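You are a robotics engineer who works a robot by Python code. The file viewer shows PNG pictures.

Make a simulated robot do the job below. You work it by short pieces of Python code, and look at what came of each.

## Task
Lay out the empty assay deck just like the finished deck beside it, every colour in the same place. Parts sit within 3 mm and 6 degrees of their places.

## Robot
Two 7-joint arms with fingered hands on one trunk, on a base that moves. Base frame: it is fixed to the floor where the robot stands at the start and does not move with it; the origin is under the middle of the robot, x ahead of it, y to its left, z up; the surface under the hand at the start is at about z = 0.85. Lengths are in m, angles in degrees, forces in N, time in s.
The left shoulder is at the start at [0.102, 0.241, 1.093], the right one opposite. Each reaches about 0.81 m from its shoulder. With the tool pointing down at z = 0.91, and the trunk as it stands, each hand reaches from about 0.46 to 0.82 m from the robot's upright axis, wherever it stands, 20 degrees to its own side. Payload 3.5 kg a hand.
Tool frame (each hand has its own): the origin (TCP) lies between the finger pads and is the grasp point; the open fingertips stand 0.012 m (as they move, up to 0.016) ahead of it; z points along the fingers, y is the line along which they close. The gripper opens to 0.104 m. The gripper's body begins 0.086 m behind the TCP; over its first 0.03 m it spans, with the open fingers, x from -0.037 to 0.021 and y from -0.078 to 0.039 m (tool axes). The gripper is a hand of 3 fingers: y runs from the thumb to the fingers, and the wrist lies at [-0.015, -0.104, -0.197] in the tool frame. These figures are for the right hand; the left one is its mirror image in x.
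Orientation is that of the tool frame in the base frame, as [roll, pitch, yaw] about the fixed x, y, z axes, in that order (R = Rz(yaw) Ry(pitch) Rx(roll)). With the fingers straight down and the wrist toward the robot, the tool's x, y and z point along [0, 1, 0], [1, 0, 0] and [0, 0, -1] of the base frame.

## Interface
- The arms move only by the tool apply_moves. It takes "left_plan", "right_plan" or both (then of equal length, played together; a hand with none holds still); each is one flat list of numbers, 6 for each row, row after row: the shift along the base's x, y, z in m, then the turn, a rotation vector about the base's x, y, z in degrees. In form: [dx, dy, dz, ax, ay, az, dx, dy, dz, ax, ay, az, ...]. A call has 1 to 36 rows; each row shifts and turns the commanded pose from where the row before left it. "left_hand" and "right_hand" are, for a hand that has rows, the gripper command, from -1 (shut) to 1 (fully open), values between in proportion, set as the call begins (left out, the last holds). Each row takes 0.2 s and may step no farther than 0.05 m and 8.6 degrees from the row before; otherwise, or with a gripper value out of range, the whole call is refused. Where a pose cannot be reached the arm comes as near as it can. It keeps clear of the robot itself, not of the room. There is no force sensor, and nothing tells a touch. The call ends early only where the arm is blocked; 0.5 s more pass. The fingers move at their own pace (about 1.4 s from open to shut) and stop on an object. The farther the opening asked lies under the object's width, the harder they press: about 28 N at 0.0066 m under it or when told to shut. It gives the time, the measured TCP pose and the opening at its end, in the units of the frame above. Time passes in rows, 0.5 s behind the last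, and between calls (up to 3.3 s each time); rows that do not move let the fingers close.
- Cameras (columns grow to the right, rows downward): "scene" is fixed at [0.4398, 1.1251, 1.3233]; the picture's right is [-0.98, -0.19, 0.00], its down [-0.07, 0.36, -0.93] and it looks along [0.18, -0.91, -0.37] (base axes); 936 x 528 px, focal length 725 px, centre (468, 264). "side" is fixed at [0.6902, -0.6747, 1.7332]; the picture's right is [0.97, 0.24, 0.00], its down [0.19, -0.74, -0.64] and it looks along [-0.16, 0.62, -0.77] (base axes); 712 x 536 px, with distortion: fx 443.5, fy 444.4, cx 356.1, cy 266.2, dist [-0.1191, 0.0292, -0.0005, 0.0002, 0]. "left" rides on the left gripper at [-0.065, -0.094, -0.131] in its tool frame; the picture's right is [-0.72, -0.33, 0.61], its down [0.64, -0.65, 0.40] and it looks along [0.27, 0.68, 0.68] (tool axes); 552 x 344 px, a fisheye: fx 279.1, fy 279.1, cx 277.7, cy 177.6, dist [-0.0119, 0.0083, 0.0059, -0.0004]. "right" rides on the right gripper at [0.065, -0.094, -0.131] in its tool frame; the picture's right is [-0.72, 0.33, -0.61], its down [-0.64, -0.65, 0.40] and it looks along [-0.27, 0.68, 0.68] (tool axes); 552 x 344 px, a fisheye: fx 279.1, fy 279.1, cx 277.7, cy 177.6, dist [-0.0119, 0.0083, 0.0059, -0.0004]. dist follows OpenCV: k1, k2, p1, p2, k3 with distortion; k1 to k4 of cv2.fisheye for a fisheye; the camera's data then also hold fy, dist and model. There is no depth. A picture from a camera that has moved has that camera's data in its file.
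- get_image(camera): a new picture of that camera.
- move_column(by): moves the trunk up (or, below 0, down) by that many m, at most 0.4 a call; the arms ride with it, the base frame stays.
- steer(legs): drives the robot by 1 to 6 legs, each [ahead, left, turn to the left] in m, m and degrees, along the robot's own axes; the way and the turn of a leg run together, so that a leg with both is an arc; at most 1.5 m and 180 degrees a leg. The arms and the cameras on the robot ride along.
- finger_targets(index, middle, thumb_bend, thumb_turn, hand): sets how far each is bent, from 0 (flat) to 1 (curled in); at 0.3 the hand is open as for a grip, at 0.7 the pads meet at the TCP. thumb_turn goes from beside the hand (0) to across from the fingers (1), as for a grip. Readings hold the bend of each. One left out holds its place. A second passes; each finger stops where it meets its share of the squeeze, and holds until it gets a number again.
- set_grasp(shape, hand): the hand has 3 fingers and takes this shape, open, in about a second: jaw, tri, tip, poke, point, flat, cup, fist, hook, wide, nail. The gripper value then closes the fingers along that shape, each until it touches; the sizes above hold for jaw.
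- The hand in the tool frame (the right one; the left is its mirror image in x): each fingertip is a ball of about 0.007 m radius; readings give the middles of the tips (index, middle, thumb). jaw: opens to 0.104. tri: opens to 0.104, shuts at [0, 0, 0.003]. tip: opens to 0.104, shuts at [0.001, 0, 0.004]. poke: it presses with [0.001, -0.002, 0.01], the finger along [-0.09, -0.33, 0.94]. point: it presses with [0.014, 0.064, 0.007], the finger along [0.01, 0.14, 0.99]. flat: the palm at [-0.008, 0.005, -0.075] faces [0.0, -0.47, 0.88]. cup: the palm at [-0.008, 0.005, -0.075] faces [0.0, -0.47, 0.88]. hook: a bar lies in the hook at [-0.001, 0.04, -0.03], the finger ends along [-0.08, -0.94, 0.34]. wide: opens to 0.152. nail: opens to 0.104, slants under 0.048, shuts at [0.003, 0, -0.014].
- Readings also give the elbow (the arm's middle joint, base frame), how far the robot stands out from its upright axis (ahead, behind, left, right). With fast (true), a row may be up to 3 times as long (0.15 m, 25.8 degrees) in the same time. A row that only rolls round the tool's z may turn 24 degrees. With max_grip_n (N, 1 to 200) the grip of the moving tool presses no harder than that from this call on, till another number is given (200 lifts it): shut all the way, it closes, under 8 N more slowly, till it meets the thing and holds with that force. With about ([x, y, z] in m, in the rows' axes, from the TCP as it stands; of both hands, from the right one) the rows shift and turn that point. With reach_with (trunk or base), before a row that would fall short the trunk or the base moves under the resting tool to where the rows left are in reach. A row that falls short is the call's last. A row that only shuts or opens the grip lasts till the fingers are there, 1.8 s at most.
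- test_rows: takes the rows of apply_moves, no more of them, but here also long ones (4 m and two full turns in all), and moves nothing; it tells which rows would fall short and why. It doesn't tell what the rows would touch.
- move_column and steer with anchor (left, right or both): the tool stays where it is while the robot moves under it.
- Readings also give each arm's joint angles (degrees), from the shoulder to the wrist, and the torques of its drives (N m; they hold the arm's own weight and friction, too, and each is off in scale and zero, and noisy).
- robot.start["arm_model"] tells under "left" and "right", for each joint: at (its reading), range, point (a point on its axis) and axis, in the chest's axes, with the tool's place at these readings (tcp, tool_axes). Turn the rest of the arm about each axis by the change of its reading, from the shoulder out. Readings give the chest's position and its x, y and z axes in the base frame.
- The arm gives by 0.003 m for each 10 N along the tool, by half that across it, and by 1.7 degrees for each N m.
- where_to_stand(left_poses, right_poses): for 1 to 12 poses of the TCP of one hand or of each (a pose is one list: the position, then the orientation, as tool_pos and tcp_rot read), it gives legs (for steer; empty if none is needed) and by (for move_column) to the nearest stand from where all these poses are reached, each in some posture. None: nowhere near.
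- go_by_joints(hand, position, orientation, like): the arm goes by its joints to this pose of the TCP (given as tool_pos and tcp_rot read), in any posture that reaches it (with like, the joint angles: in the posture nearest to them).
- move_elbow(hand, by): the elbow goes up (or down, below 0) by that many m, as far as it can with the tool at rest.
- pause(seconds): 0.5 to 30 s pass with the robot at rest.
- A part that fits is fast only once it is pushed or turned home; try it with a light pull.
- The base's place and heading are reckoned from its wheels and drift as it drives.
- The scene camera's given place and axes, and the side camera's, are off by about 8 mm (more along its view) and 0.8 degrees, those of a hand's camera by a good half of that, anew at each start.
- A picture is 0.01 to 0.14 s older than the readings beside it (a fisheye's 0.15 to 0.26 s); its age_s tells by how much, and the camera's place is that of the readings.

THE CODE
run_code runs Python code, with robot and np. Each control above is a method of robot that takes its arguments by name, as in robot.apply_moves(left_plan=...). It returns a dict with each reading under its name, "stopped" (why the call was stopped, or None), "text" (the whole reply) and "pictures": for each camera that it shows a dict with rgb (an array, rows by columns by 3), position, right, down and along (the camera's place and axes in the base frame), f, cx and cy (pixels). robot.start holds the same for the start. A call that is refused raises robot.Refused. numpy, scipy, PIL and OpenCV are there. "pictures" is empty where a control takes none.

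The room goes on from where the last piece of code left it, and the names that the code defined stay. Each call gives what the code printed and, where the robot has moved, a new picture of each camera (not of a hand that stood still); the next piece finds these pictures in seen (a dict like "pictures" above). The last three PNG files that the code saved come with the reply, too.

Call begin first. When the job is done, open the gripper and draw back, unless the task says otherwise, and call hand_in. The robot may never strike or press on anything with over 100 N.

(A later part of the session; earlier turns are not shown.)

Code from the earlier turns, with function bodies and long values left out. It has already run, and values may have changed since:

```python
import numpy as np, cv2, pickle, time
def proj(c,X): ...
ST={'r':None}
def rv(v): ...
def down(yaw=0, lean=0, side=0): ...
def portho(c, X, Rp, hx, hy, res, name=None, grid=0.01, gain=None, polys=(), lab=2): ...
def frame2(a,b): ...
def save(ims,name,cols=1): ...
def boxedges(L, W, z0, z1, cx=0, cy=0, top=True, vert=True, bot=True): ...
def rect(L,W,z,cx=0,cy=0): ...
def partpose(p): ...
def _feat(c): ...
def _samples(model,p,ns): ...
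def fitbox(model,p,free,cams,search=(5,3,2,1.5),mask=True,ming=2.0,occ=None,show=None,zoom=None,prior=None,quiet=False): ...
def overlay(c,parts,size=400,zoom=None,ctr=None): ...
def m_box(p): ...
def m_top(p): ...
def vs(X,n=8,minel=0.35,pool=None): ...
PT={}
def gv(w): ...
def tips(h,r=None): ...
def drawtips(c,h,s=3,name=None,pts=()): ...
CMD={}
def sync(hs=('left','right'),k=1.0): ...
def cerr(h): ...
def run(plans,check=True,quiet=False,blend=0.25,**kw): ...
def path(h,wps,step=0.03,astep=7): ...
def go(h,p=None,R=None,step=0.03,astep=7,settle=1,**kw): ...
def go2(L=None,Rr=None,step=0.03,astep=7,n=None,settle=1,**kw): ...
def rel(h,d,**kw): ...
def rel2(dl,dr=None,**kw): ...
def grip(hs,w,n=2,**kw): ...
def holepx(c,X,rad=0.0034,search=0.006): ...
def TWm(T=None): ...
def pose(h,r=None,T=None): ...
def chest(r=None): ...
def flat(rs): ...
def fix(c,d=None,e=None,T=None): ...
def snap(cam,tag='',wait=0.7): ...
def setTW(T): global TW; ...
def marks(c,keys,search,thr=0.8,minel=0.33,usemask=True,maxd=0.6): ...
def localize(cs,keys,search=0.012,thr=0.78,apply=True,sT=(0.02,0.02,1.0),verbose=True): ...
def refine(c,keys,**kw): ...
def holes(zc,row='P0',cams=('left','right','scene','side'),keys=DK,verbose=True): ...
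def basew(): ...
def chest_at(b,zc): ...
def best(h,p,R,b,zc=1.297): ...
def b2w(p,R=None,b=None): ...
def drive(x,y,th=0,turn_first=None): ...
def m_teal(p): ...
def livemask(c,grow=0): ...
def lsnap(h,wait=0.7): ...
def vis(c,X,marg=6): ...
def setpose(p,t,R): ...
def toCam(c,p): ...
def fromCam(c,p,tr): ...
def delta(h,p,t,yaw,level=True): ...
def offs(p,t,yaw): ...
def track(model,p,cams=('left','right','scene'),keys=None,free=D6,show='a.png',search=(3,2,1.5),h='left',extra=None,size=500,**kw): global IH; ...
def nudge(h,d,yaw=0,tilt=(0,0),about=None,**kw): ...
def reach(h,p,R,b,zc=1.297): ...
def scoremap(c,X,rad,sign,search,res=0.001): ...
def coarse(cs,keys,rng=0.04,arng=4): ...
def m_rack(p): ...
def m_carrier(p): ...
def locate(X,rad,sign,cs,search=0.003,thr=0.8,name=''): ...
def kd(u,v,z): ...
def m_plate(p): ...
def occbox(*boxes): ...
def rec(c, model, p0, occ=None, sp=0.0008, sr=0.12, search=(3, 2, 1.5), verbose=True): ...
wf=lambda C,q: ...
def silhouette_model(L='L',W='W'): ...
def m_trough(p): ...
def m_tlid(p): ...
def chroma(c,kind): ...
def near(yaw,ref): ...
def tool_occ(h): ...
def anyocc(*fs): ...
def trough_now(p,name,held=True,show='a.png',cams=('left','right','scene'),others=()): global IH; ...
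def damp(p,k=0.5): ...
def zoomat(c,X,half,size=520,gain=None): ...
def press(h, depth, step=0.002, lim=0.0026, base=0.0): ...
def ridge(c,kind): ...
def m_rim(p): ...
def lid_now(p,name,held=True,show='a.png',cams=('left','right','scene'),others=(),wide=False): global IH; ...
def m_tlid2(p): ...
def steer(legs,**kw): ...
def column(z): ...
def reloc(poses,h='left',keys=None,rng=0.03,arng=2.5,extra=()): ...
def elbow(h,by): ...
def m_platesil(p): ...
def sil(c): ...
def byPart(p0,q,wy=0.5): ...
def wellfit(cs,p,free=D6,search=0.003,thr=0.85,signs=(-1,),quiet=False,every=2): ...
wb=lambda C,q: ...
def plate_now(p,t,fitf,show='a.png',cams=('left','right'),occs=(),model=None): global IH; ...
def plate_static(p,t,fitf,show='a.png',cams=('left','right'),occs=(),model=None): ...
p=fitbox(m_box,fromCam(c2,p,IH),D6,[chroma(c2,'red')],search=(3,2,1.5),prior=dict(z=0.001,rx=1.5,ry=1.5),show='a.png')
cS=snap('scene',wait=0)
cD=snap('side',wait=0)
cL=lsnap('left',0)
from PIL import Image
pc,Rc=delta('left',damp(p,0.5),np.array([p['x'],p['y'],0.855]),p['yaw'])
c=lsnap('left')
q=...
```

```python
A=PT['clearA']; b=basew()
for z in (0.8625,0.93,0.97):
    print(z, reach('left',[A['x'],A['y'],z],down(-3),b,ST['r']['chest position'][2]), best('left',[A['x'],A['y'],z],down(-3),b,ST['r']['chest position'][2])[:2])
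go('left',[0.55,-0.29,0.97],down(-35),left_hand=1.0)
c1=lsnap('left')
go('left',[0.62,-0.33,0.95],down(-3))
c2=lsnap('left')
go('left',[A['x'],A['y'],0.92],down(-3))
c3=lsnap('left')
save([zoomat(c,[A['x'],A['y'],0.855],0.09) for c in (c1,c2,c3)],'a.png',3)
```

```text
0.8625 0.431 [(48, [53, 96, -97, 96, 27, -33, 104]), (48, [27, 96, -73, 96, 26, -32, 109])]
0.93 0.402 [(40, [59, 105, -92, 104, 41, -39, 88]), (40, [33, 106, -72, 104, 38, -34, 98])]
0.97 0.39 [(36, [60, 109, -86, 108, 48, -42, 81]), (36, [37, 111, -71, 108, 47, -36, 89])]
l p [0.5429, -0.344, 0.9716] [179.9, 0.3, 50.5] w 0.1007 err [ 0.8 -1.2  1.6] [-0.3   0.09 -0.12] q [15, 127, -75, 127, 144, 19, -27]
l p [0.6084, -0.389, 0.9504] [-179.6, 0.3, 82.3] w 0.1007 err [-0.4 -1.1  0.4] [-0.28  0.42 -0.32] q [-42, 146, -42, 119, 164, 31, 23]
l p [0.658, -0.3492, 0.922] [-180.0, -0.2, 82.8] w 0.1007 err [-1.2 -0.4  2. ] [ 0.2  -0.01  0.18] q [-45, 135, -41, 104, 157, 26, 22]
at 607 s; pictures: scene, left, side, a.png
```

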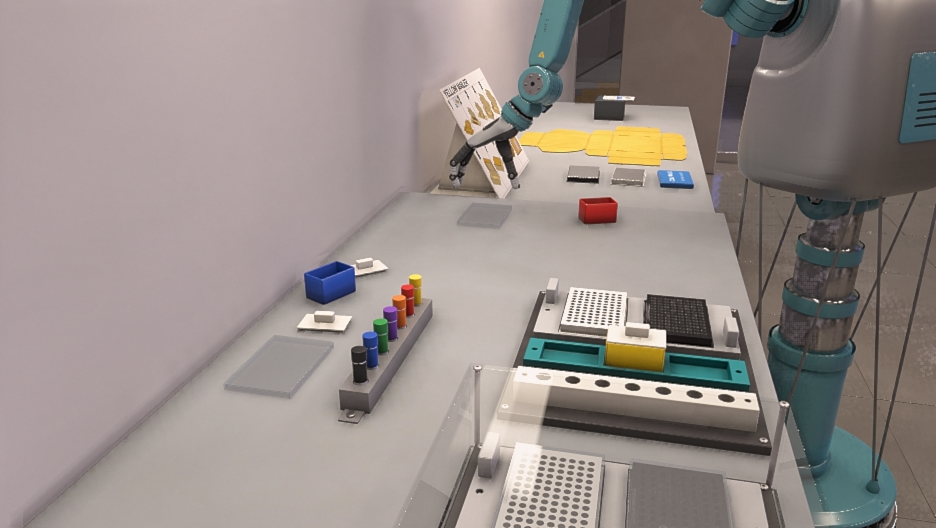

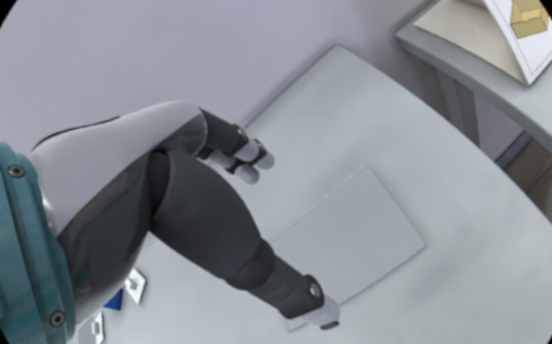

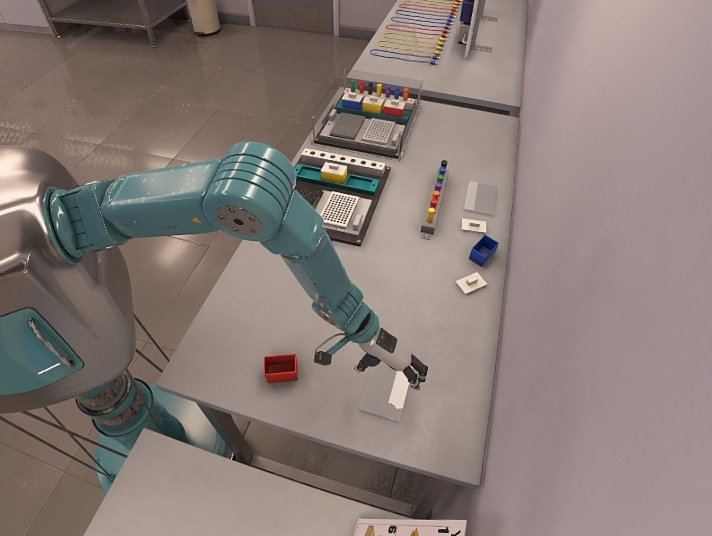

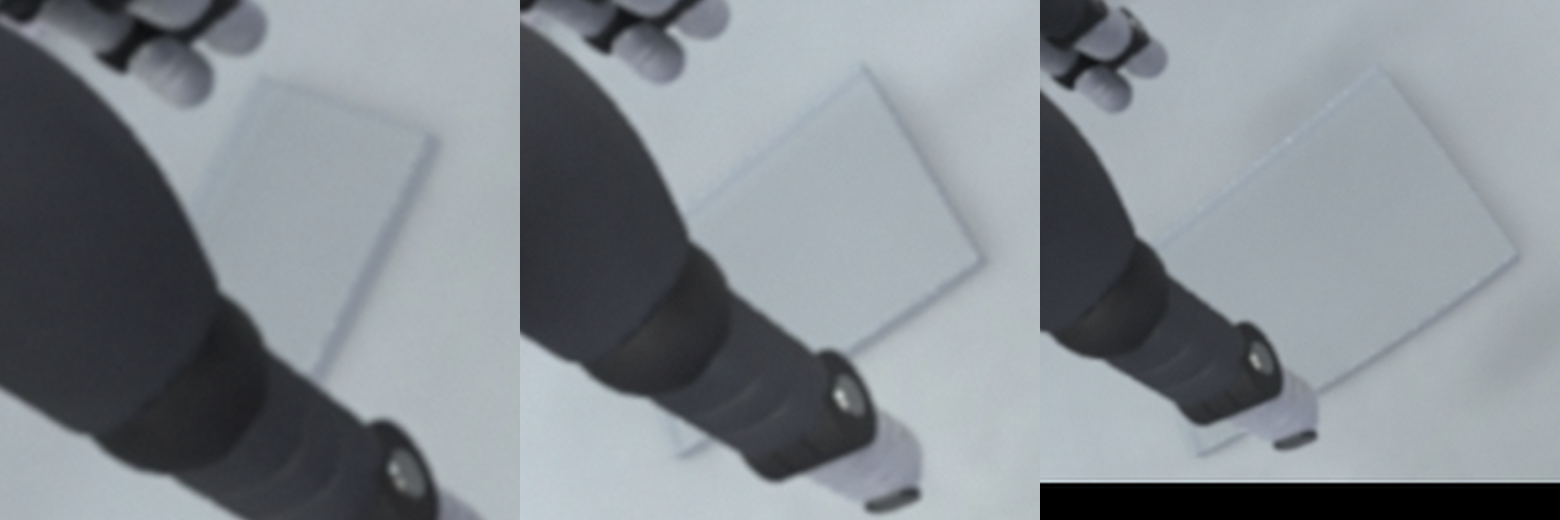

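```python
print([ (j['range']) for j in robot.start['arm_model']['left']['joints']] if 'joints' in robot.start['arm_model']['left'] else robot.start['arm_model']['left'])
go('left',[0.66,-0.22,0.93],down(-8))
c4=lsnap('left')
go('left',[0.62,-0.20,0.90],down(-20))
c5=lsnap('left')
cS=snap('scene',wait=0); cD=snap('side',wait=0)
q=fitbox(m_box,dict(A),['x','y','yaw'],[c1,c2,c3,c4,c5],search=(5,3,2,1.5),ming=0.8,show='a.png')
def enh(c,X,half,size=520):
    im=np.asarray(zoomat(c,X,half,size)).astype(float); m=np.median(im.reshape(-1,3),0)
    return Image.fromarray(np.clip((im-m)*4+140,0,255).astype(np.uint8))
print(type(zoomat(c4,[A['x'],A['y'],0.855],0.09)))
```

```text
{'at': [95.79, 75.99, -21.86, 128.6, 97.76, -115.17, 48.29], 'range': [[-66.0, 170.0], [-23.0, 147.0], [-147.0, 147.0], [2.0, 144.0], [-164.0, 164.0], [-115.0, 115.0], [-172.0, 172.0]], 'point': [[0.02, 0.1735, 0.0], [0.02, 0.2405, 0.0], [0.0418, 0.3283, 0.0022], [0.1003, 0.5306, 0.0349], [0.1156, 0.4905, 0.1182], [0.1265, 0.3626, 0.2573], [0.1688, 0.3626, 0.2222]], 'axis': [[0.0, -1.0, 0.0], [-0.1008, 0.0, 0.9949], [-0.2409, -0.9702, -0.0244], [0.9334, -0.2247, -0.2797], [-0.0575, 0.6757, -0.7349], [-0.4769, -0.6653, -0.5744], [-0.7694, -0.0001, 0.6388]], 'slides': [False, False, False, False, False, False, False], 'tcp': [0.2735, 0.3475, 0.0893], 'tool_axes': [[0.0, 1.0, 0.0001], [0.9732, 0.0, 0.23], [0.23, 0.0001, -0.9732]]}
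l p [0.6573, -0.2825, 0.9295] [-179.9, -0.4, 77.6] w 0.1007 err [ 0.2 -1.2 -0.5] [ 0.41  0.04 -0.02] q [-31, 126, -55, 103, 137, 27, 25]
l p [0.6184, -0.2589, 0.9002] [179.6, 0.0, 65.5] w 0.1007 err [-0.4 -0.6  0.2] [-0.14 -0.38 -0.12] q [-28, 119, -62, 104, 122, 36, 21]
{'x': 0.6666, 'y': -0.2851, 'z': 0.85, 'yaw': 86.19, 'L': 0.1302, 'W': 0.0869, 'H': 0.0102, '_n': 496, '_med': 0.4635}
<class 'numpy.ndarray'>
at 611 s; pictures: scene, left, side, a.png
```

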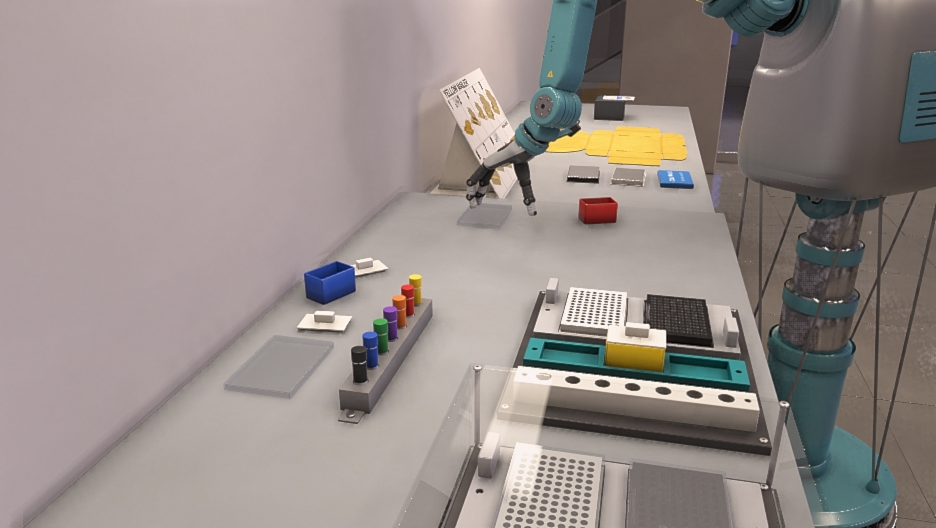

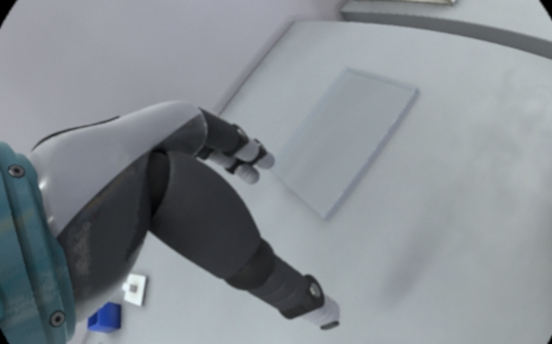

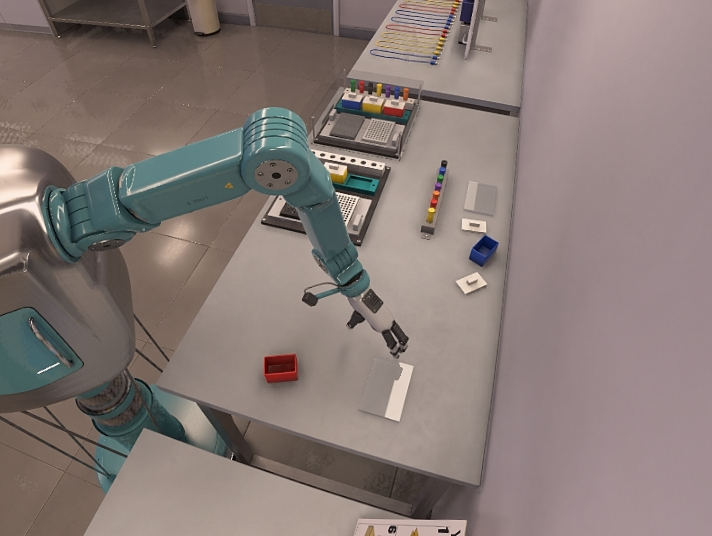

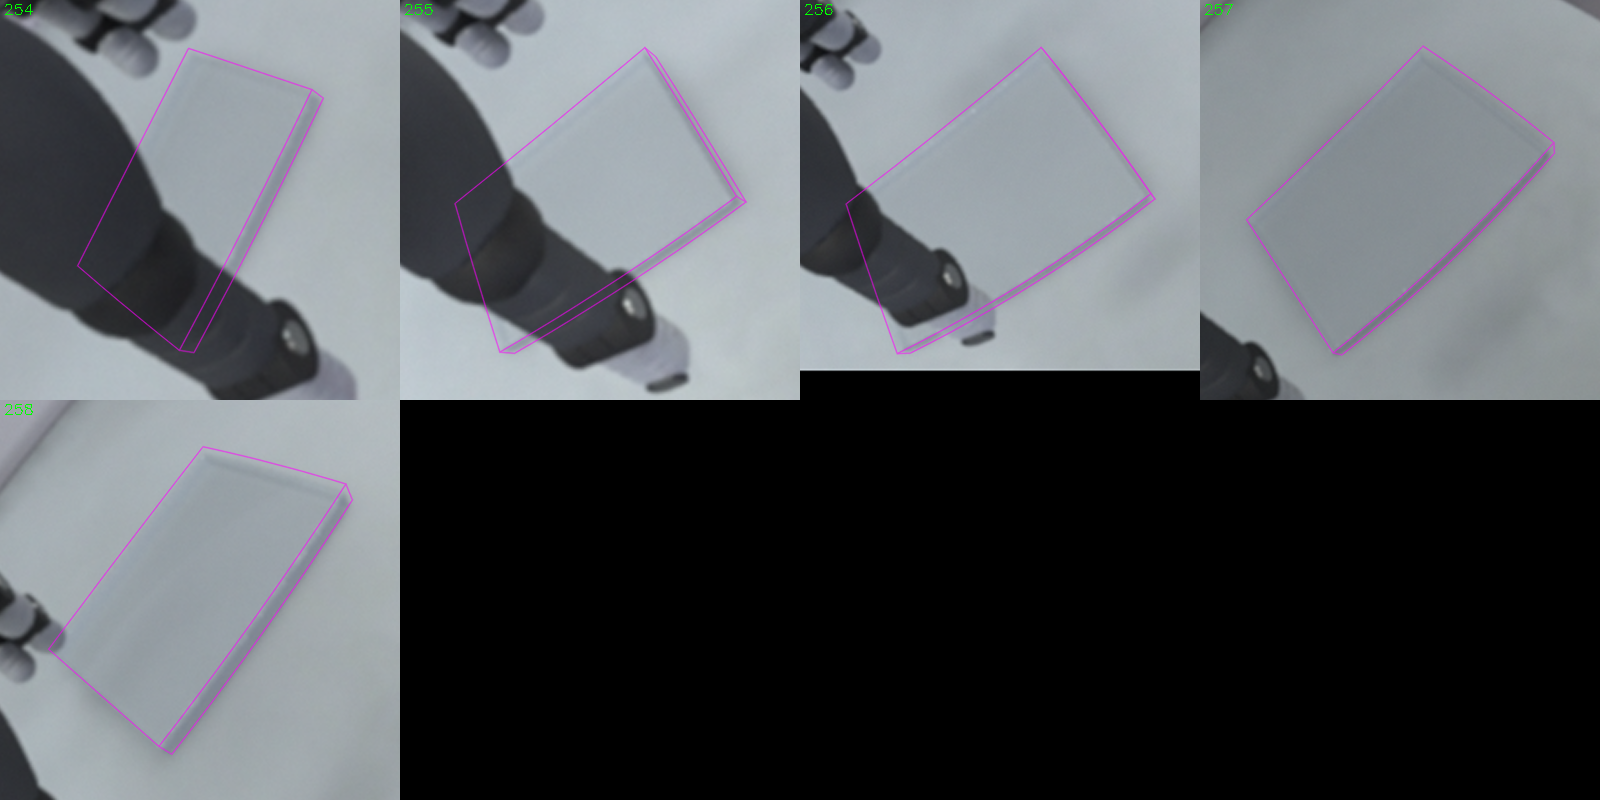

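```python
def enhc(c,X,half=0.09,k=4):
    # copy of a picture with the contrast raised about the grey round X
    uv=proj(c,np.array([X],float))[0]; im=c['rgb'].astype(float); u,v=int(uv[0]),int(uv[1])
    m=np.median(im[max(v-30,0):v+30,max(u-30,0):u+30].reshape(-1,3),0)
    return dict(c,rgb=np.clip((im-m)*k+130,0,255).astype(np.uint8))
X=[A['x'],A['y'],0.855]
q2=fitbox(m_box,dict(q),['x','y','yaw','L','W','H'],[c1,c2,c3,c4,c5],search=(3,2,1.5),ming=0.6)
save([zoomat(enhc(c,X,k=5),X,0.085,size=700) for c in (c4,c5)]+[overlay(enhc(c,X,k=5),[(m_box,q2)],size=700) for c in (c4,c5)],'a.png',2)
save([zoomat(enhc(c,X,k=4),X,0.085,size=700) for c in (cD,cS)]+[overlay(enhc(c,X,k=4),[(m_box,q2)],size=700) for c in (cD,cS)],'b.png',2)
```

```text
{'x': 0.6669, 'y': -0.2849, 'z': 0.85, 'yaw': 86.13, 'L': 0.13, 'W': 0.0867, 'H': 0.0081, '_n': 531, '_med': 0.3665}
at 611 s; pictures: a.png, b.png
```

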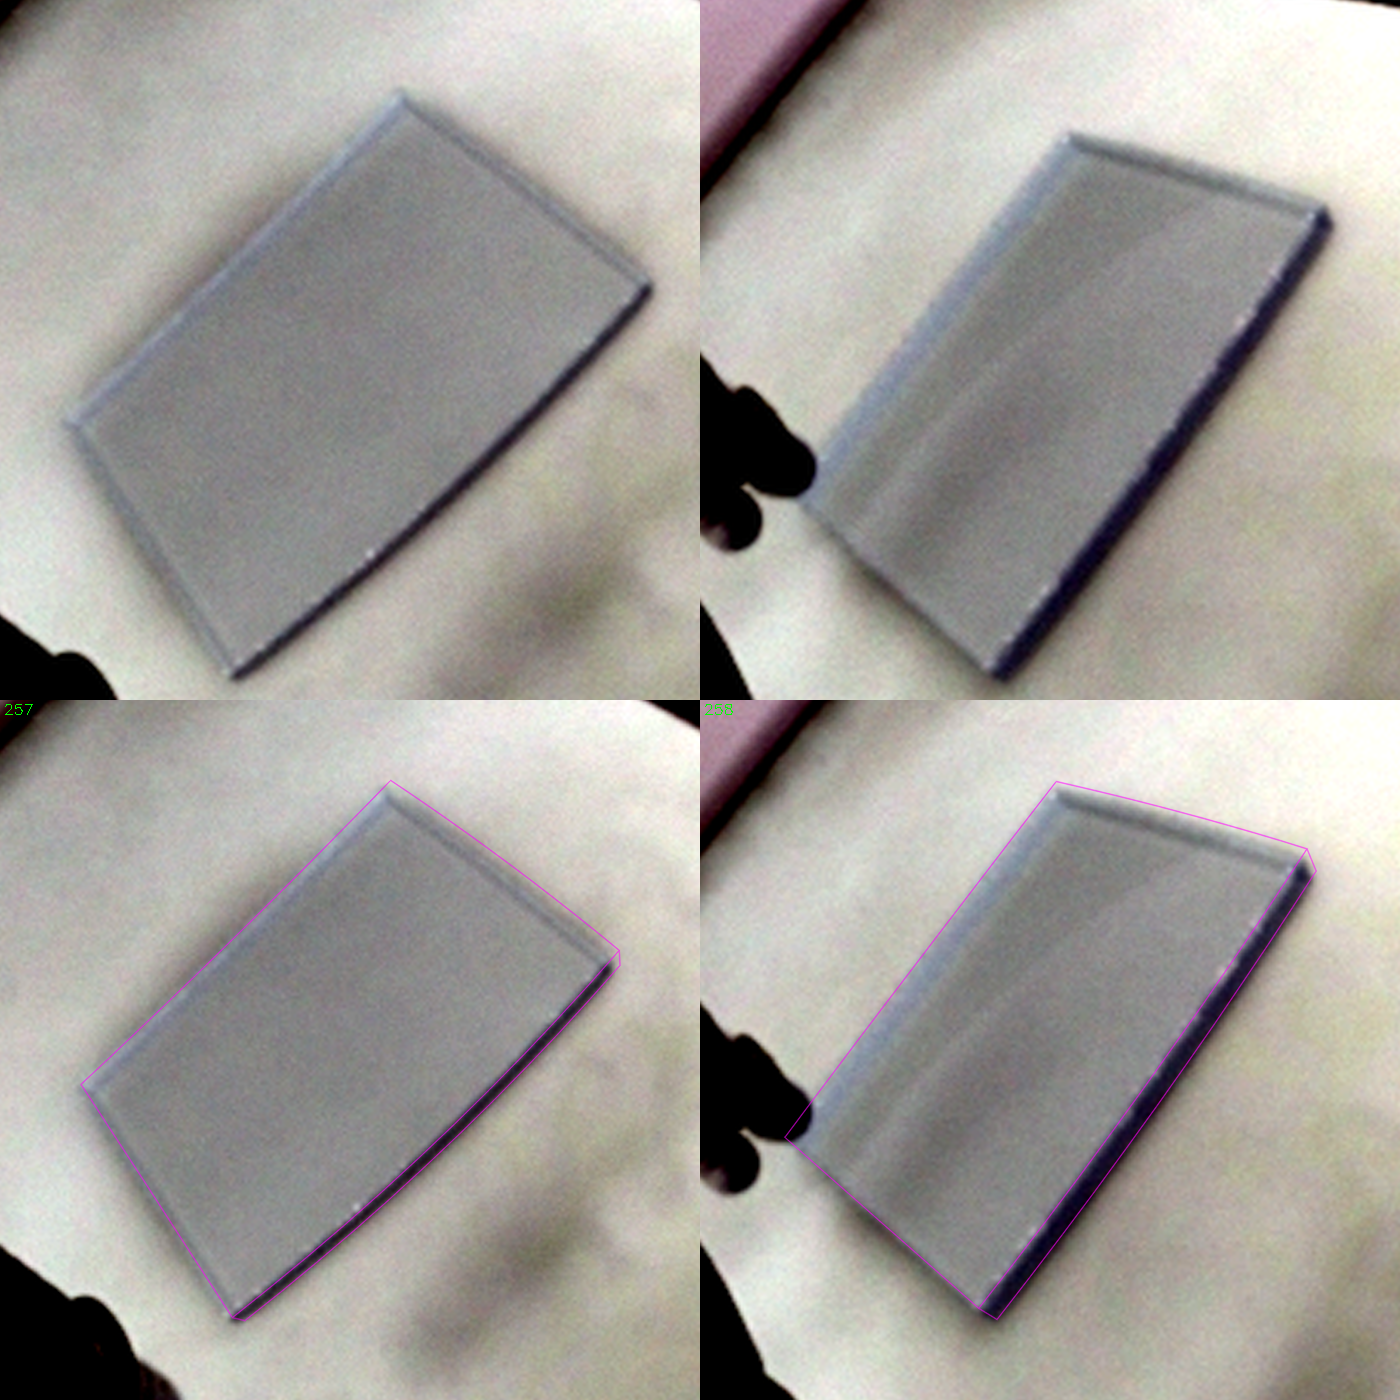

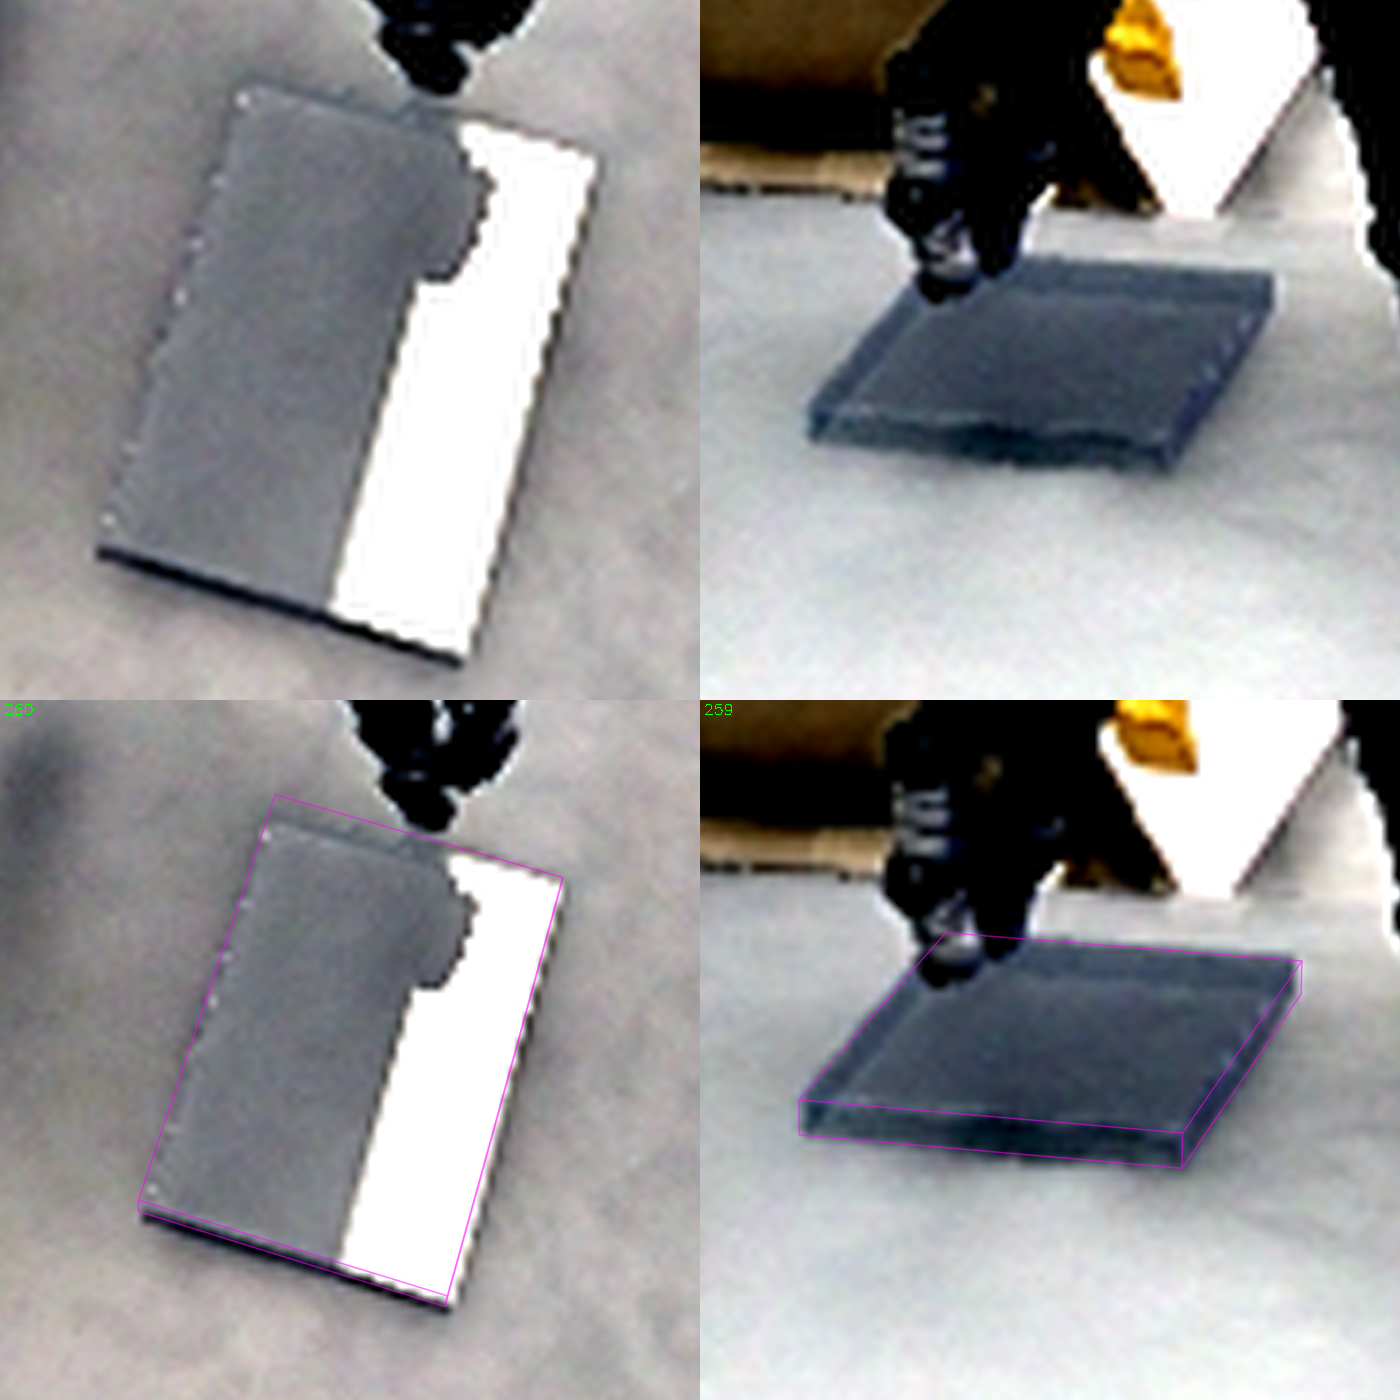

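```python
import cv2
def tint(c,k=12):
    im=c['rgb'].astype(np.float32); s=im.sum(2)/3+8; t=(im[...,2]-im[...,0])/s*150
    t=cv2.GaussianBlur(t,(0,0),0.7); uv=proj(c,np.array([X],float))[0]; u,v=int(uv[0]),int(uv[1])
    m=np.median(t[max(v-20,0):v+20,max(u-20,0):u+20]); g=np.clip((t-m)*k+130,0,255).astype(np.uint8)
    return dict(c,rgb=np.dstack([g]*3),sil=True)
save([zoomat(tint(c),X,0.085,size=500) for c in (c3,c4,c5,cS,cD,c2)],'a.png',3)
```

```text
at 611 s; pictures: a.png
```

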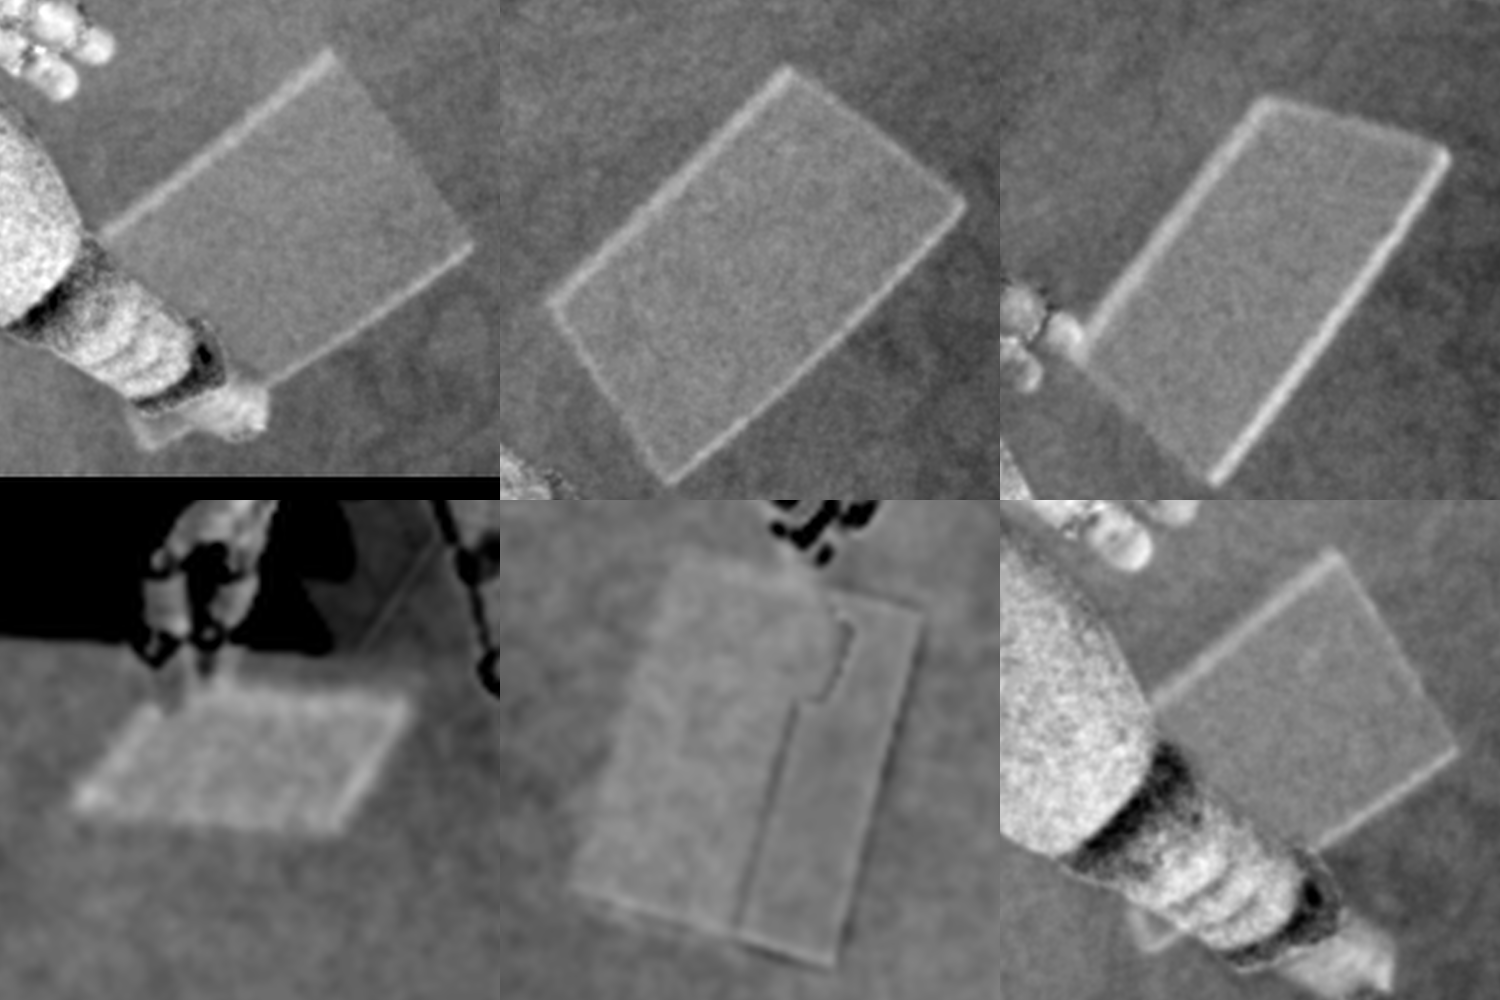

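```python
from scipy.optimize import least_squares
def faces(p):
    t,R=partpose(p); L,W,H=p['L']/2,p['W']/2,p['H']
    cs=np.array([[-L,-W],[L,-W],[L,W],[-L,W]]); s=np.linspace(0,1,9)[:-1,None]
    def poly(V):
        V=np.array(V,float); return np.vstack([V[i]+(V[(i+1)%4]-V[i])*s for i in range(4)])@R.T+t
    return [poly([[*a,H] for a in cs])]+[poly([[*cs[i],0],[*cs[(i+1)%4],0],[*cs[(i+1)%4],H],[*cs[i],H]]) for i in range(4)]
def rfit(p,free,cams,sig=1.1,prior=None,show=None,pad=9,quiet=False):
    D=[]
    for c in cams:
        im=c['rgb'].astype(np.float32); t=(im[...,2]-im[...,0])/(im.sum(2)/3+8)*150
        uv=np.vstack([proj(c,f) for f in faces(p)]); u0,v0=np.maximum(uv.min(0)-pad-3,0).astype(int); u1,v1=np.minimum(uv.max(0)+pad+3,[t.shape[1]-1,t.shape[0]-1]).astype(int)
        m=np.zeros((v1-v0,u1-u0),np.uint8)
        for f in faces(p): cv2.fillPoly(m,[np.round(proj(c,f)-[u0,v0]).astype(np.int32)],1)
        m=cv2.dilate(m,np.ones((2*pad+1,2*pad+1),np.uint8))>0
        lum=im.mean(2)[v0:v1,u0:u1]; md=np.median(lum[m]); bad=(np.abs(lum-md)>0.25*md)
        if c.get('mask') is not None: bad|=np.asarray(c['mask'])[v0:v1,u0:u1].astype(bool)
        m&=~(cv2.dilate(bad.astype(np.uint8),np.ones((7,7),np.uint8))>0)
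        yy,xx=np.mgrid[0:v1-v0,0:u1-u0]; xx=xx/100; yy=yy/100
        D.append((c,u0,v0,m,t[v0:v1,u0:u1],np.stack([np.ones_like(xx),xx,yy,xx*xx,xx*yy,yy*yy],-1)))
    sc={k:(0.3 if k in('yaw','rx','ry') else 0.0004) for k in free}
    def P(x): return dict(p,**{k:p.get(k,0)+v*sc[k] for k,v in zip(free,x)})
    def res(x,full=False):
        q=P(x); fs=faces(q); out=[]; ims=[]
        for c,u0,v0,m,t,B in D:
            ch=[]
            for f in fs:
                a=np.zeros((m.shape[0]*4,m.shape[1]*4),np.uint8)
                cv2.fillPoly(a,[np.round(((proj(c,f)-[u0,v0]+0.5)*4-0.5)*16).astype(np.int32)],255,cv2.LINE_AA,4)
                a=cv2.resize(a.astype(np.float32)/255,(m.shape[1],m.shape[0]),interpolation=cv2.INTER_AREA); ch.append(cv2.GaussianBlur(a,(0,0),sig))
            Af=np.concatenate([np.stack(ch,-1),B],-1); A_=Af[m]; k=np.linalg.solve(A_.T@A_+np.diag([1e-2]*5+[1e-6]*6),A_.T@t[m]); out.append(A_@k-t[m]); ims.append((t,Af@k,m,k))
        if prior: out.append(np.array([v*sc[k]/prior[k]*3 for k,v in zip(free,x) if k in prior]))
        return ims if full else np.concatenate(out)
    x=np.zeros(len(free))
    for it in range(12):
        r=res(x); J=np.stack([(res(x+e*0.5)-res(x-e*0.5)) for e in np.eye(len(x))],1); dx=-np.linalg.solve(J.T@J+1e-3*np.eye(len(x)),J.T@r); x+=np.clip(dx*1.3,-3,3)
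        if np.abs(dx).max()<0.04: break
    q=P(x); q['_rms']=float(res(x).std())
    if not quiet: print({k:round(q[k],4 if k not in('yaw','rx','ry') else 2) for k in free},'rms %.2f it %d'%(q['_rms'],it))
    if show:
        o=[]
        for t,mo,m,k in res(x,True):
            md=np.median(t[m]); f=lambda a:cv2.resize(np.dstack([np.clip((a-md)*12+130,0,255)*np.where(m,1,0.3)]*3).astype(np.uint8),(400,400))
            o+=[f(t),f(mo),f(t-mo+md)]
        save(o,show,3)
    return q
print(c4['mask'].dtype,c4['mask'].mean())
import time; t0=time.time()
qa=rfit(dict(q2,L=0.128,W=0.086,H=0.009),['x','y','yaw','L','W','H'],[c3,c4,c5],show='a.png'); print(time.time()-t0)
for c in (c2,c3,c4,c5): rfit(qa,['x','y','yaw'],[c])
```

```text
uint8 0.27751095382541285
{'x': np.float64(0.667), 'y': np.float64(-0.283), 'yaw': np.float64(86.14), 'L': np.float64(0.1286), 'W': np.float64(0.0862), 'H': np.float64(0.0077)} rms 0.77 it 11
5.978124618530273
{'x': np.float64(0.6677), 'y': np.float64(-0.2835), 'yaw': np.float64(86.04)} rms 0.65 it 11
{'x': np.float64(0.6671), 'y': np.float64(-0.2847), 'yaw': np.float64(86.36)} rms 0.70 it 11
{'x': np.float64(0.6674), 'y': np.float64(-0.2826), 'yaw': np.float64(86.13)} rms 0.78 it 7
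{'x': np.float64(0.6666), 'y': np.float64(-0.283), 'yaw': np.float64(85.99)} rms 0.73 it 7
at 611 s; pictures: a.png
```

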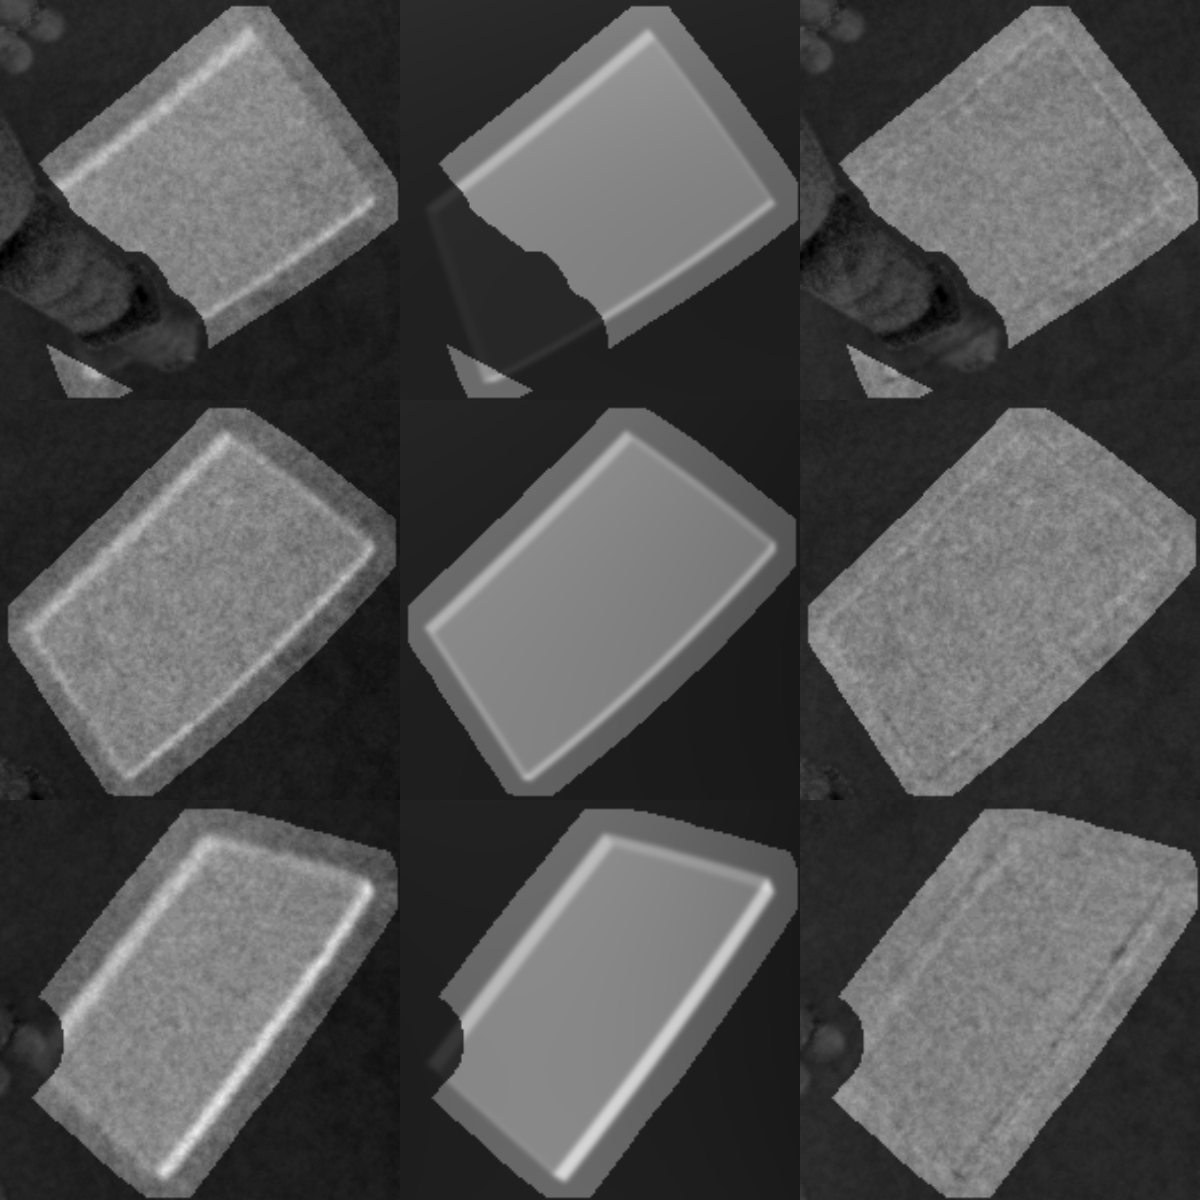

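```python
def faces(p):
    t,R=partpose(p); L,W,H=p['L']/2,p['W']/2,p['H']; w=p.get('t',0.0012)
    s=np.linspace(0,1,9)[:-1,None]
    def poly(V):
        V=np.array(V,float); return np.vstack([V[i]+(V[(i+1)%4]-V[i])*s for i in range(4)])@R.T+t
    cs=np.array([[-L,-W],[L,-W],[L,W],[-L,W]]); ci=cs-np.sign(cs)*w
    out=[[poly([[*a,H] for a in cs])]]
    for i in range(4):
        j=(i+1)%4
        out.append([poly([[*k[i],0],[*k[j],0],[*k[j],H],[*k[i],H]]) for k in (cs,ci)]+[poly([[*cs[i],z],[*cs[j],z],[*ci[j],z],[*ci[i],z]]) for z in (0,H)])
    return out
def rfit(p,free,cams,sig=1.1,prior=None,show=None,pad=9,quiet=False,lumthr=0.25):
    D=[]
    for c in cams:
        im=c['rgb'].astype(np.float32); t=(im[...,2]-im[...,0])/(im.sum(2)/3+8)*150; al=[f for g in faces(p) for f in g]
        uv=np.vstack([proj(c,f) for f in al]); u0,v0=np.maximum(uv.min(0)-pad-3,0).astype(int); u1,v1=np.minimum(uv.max(0)+pad+3,[t.shape[1]-1,t.shape[0]-1]).astype(int)
        m=np.zeros((v1-v0,u1-u0),np.uint8)
        for f in al: cv2.fillPoly(m,[np.round(proj(c,f)-[u0,v0]).astype(np.int32)],1)
        m=cv2.dilate(m,np.ones((2*pad+1,2*pad+1),np.uint8))>0
        mk=np.asarray(c['mask'])[v0:v1,u0:u1].astype(bool) if c.get('mask') is not None else np.zeros_like(m)
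        lum=im.mean(2)[v0:v1,u0:u1]; md=np.median(lum[m&~mk]); bad=(np.abs(lum-md)>lumthr*md)|mk
        m&=~(cv2.dilate(bad.astype(np.uint8),np.ones((7,7),np.uint8))>0)
        yy,xx=np.mgrid[0:v1-v0,0:u1-u0]; xx=xx/100; yy=yy/100
        D.append((c,u0,v0,m,t[v0:v1,u0:u1],np.stack([np.ones_like(xx),xx,yy,xx*xx,xx*yy,yy*yy],-1)))
    sc={k:(0.3 if k in('yaw','rx','ry') else 0.0004) for k in free}
    def P(x): return dict(p,**{k:float(p.get(k,0)+v*sc[k]) for k,v in zip(free,x)})
    def res(x,full=False):
        q=P(x); fs=faces(q); out=[]; ims=[]
        for c,u0,v0,m,t,B in D:
            ch=[]
            for g in fs:
                a=np.zeros((m.shape[0]*6,m.shape[1]*6),np.uint8)
                for f in g: cv2.fillPoly(a,[np.round(((proj(c,f)-[u0,v0]+0.5)*6-0.5)*16).astype(np.int32)],255,cv2.LINE_8,4)
                a=cv2.resize(a,(m.shape[1],m.shape[0]),interpolation=cv2.INTER_AREA).astype(np.float32)/255; ch.append(cv2.GaussianBlur(a,(0,0),sig))
            Af=np.concatenate([np.stack(ch,-1),B],-1); A_=Af[m]; k=np.linalg.solve(A_.T@A_+np.diag([1e-2]*5+[1e-6]*6),A_.T@t[m]); out.append(A_@k-t[m])
            if full: ims.append((t,Af@k,m,k))
        if prior: out.append(np.array([v*sc[k]/prior[k]*3 for k,v in zip(free,x) if k in prior]))
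        return ims if full else np.concatenate(out)
    x=np.zeros(len(free))
    for it in range(14):
        r=res(x); J=np.stack([(res(x+e*0.5)-res(x-e*0.5)) for e in np.eye(len(x))],1); dx=-np.linalg.solve(J.T@J+1e-3*np.eye(len(x)),J.T@r); x+=np.clip(dx*1.4,-3,3)
        if np.abs(dx).max()<0.04: break
    q=P(x); q['_rms']=float(res(x).std())
    if not quiet: print({k:round(q[k],4 if k not in('yaw','rx','ry') else 2) for k in free},'rms %.3f it %d'%(q['_rms'],it))
    if show:
        o=[]
        for t,mo,m,k in res(x,True):
            md=np.median(t[m]); f=lambda a:cv2.resize(np.dstack([np.clip((a-md)*12+130,0,255)*np.where(m,1,0.3)]*3).astype(np.uint8),(400,400))
            o+=[f(t),f(mo),f(t-mo+md)]
        save(o,show,3)
    return q
for sg in (1.0,1.5,2.0):
    qb=rfit(dict(qa,t=0.0012),['x','y','yaw','L','W','H'],[c4,c5],sig=sg)
qb=rfit(dict(qa,t=0.0012),['x','y','z','yaw','L','W','H'],[c3,c4,c5],sig=1.5,show='a.png')
```

```text
{'x': 0.6673, 'y': -0.2829, 'yaw': 86.12, 'L': 0.1293, 'W': 0.0878, 'H': 0.0067} rms 0.780 it 13
{'x': 0.6675, 'y': -0.2828, 'yaw': 86.09, 'L': 0.1295, 'W': 0.0879, 'H': 0.0061} rms 0.759 it 13
{'x': 0.6682, 'y': -0.2831, 'yaw': 86.09, 'L': 0.13, 'W': 0.0883, 'H': 0.0046} rms 0.755 it 13
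{'x': 0.6683, 'y': -0.2831, 'z': 0.8486, 'yaw': 86.12, 'L': 0.131, 'W': 0.0881, 'H': 0.0064} rms 0.736 it 13
at 611 s; pictures: a.png
```

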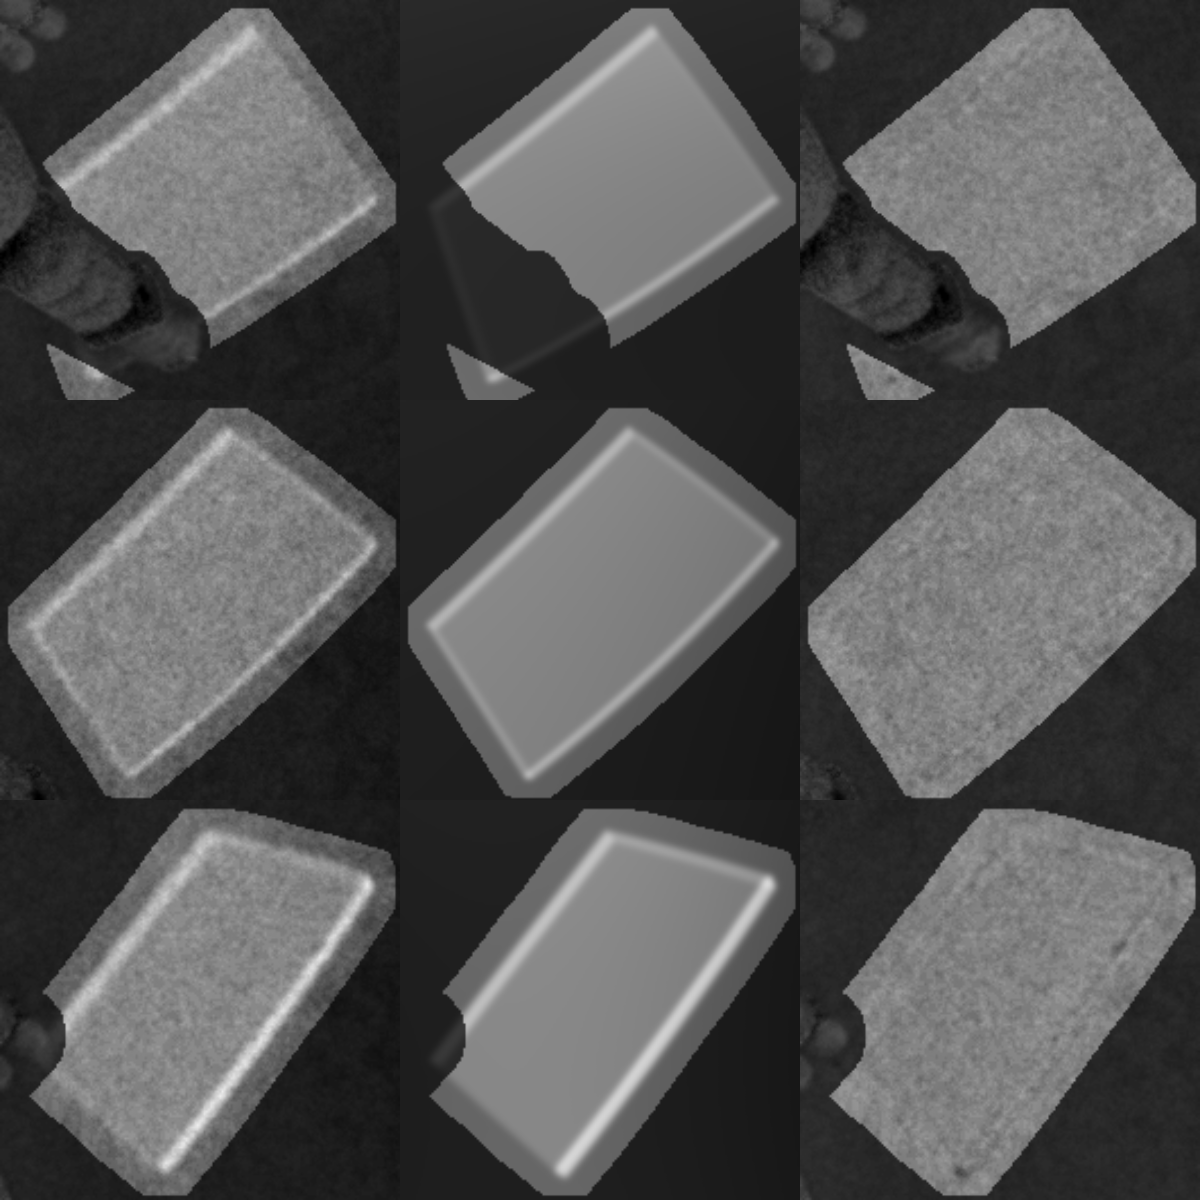

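```python
CL=dict(L=0.1293,W=0.0875,H=0.0068,t=0.0012)
qa=rfit(dict(qa,**CL),['x','y','yaw'],[c3,c4,c5],sig=1.3); PT['clearA']=qa
print([k for k in ST['r'].keys()])
go('left',[qa['x'],qa['y'],0.90],down(qa['yaw']-90))
def tipsT(h='left'):
    T=np.array(tips(h)); p_,R_=pose(h); return np.round((T-p_)@R_*1000,1)
try: print(tipsT())
except Exception as e: print(e)
```

```text
{'x': 0.6672, 'y': -0.2832, 'yaw': 86.17} rms 0.753 it 9
['stopped', 'text', 'time_s', 'left_tool_pos', 'left_tcp_rot', 'left_grip_width', 'left_shape', 'left_bend', 'left_fingertips', 'left_joint angles', 'left_joint torques', 'left_elbow', 'right_tool_pos', 'right_tcp_rot', 'right_grip_width', 'right_shape', 'right_bend', 'right_fingertips', 'right_joint angles', 'right_joint torques', 'right_elbow', 'trunk travel left (down, up)', 'robot x, y, heading', 'stands out', 'chest position', 'chest axes', 'pictures']
l p [0.6599, -0.3453, 0.9012] [180.0, 0.2, 82.0] w 0.1007 err [ 0.3 -0.4  1.2] [-0.2   0.01  0.2 ] q [-45, 128, -38, 102, 161, 26, 13]
[[ -5.9  59.5   1.7]
 [ 11.4  58.7   3. ]
 [  0.5 -60.2   1.2]]
at 612 s; pictures: scene, left, side
```

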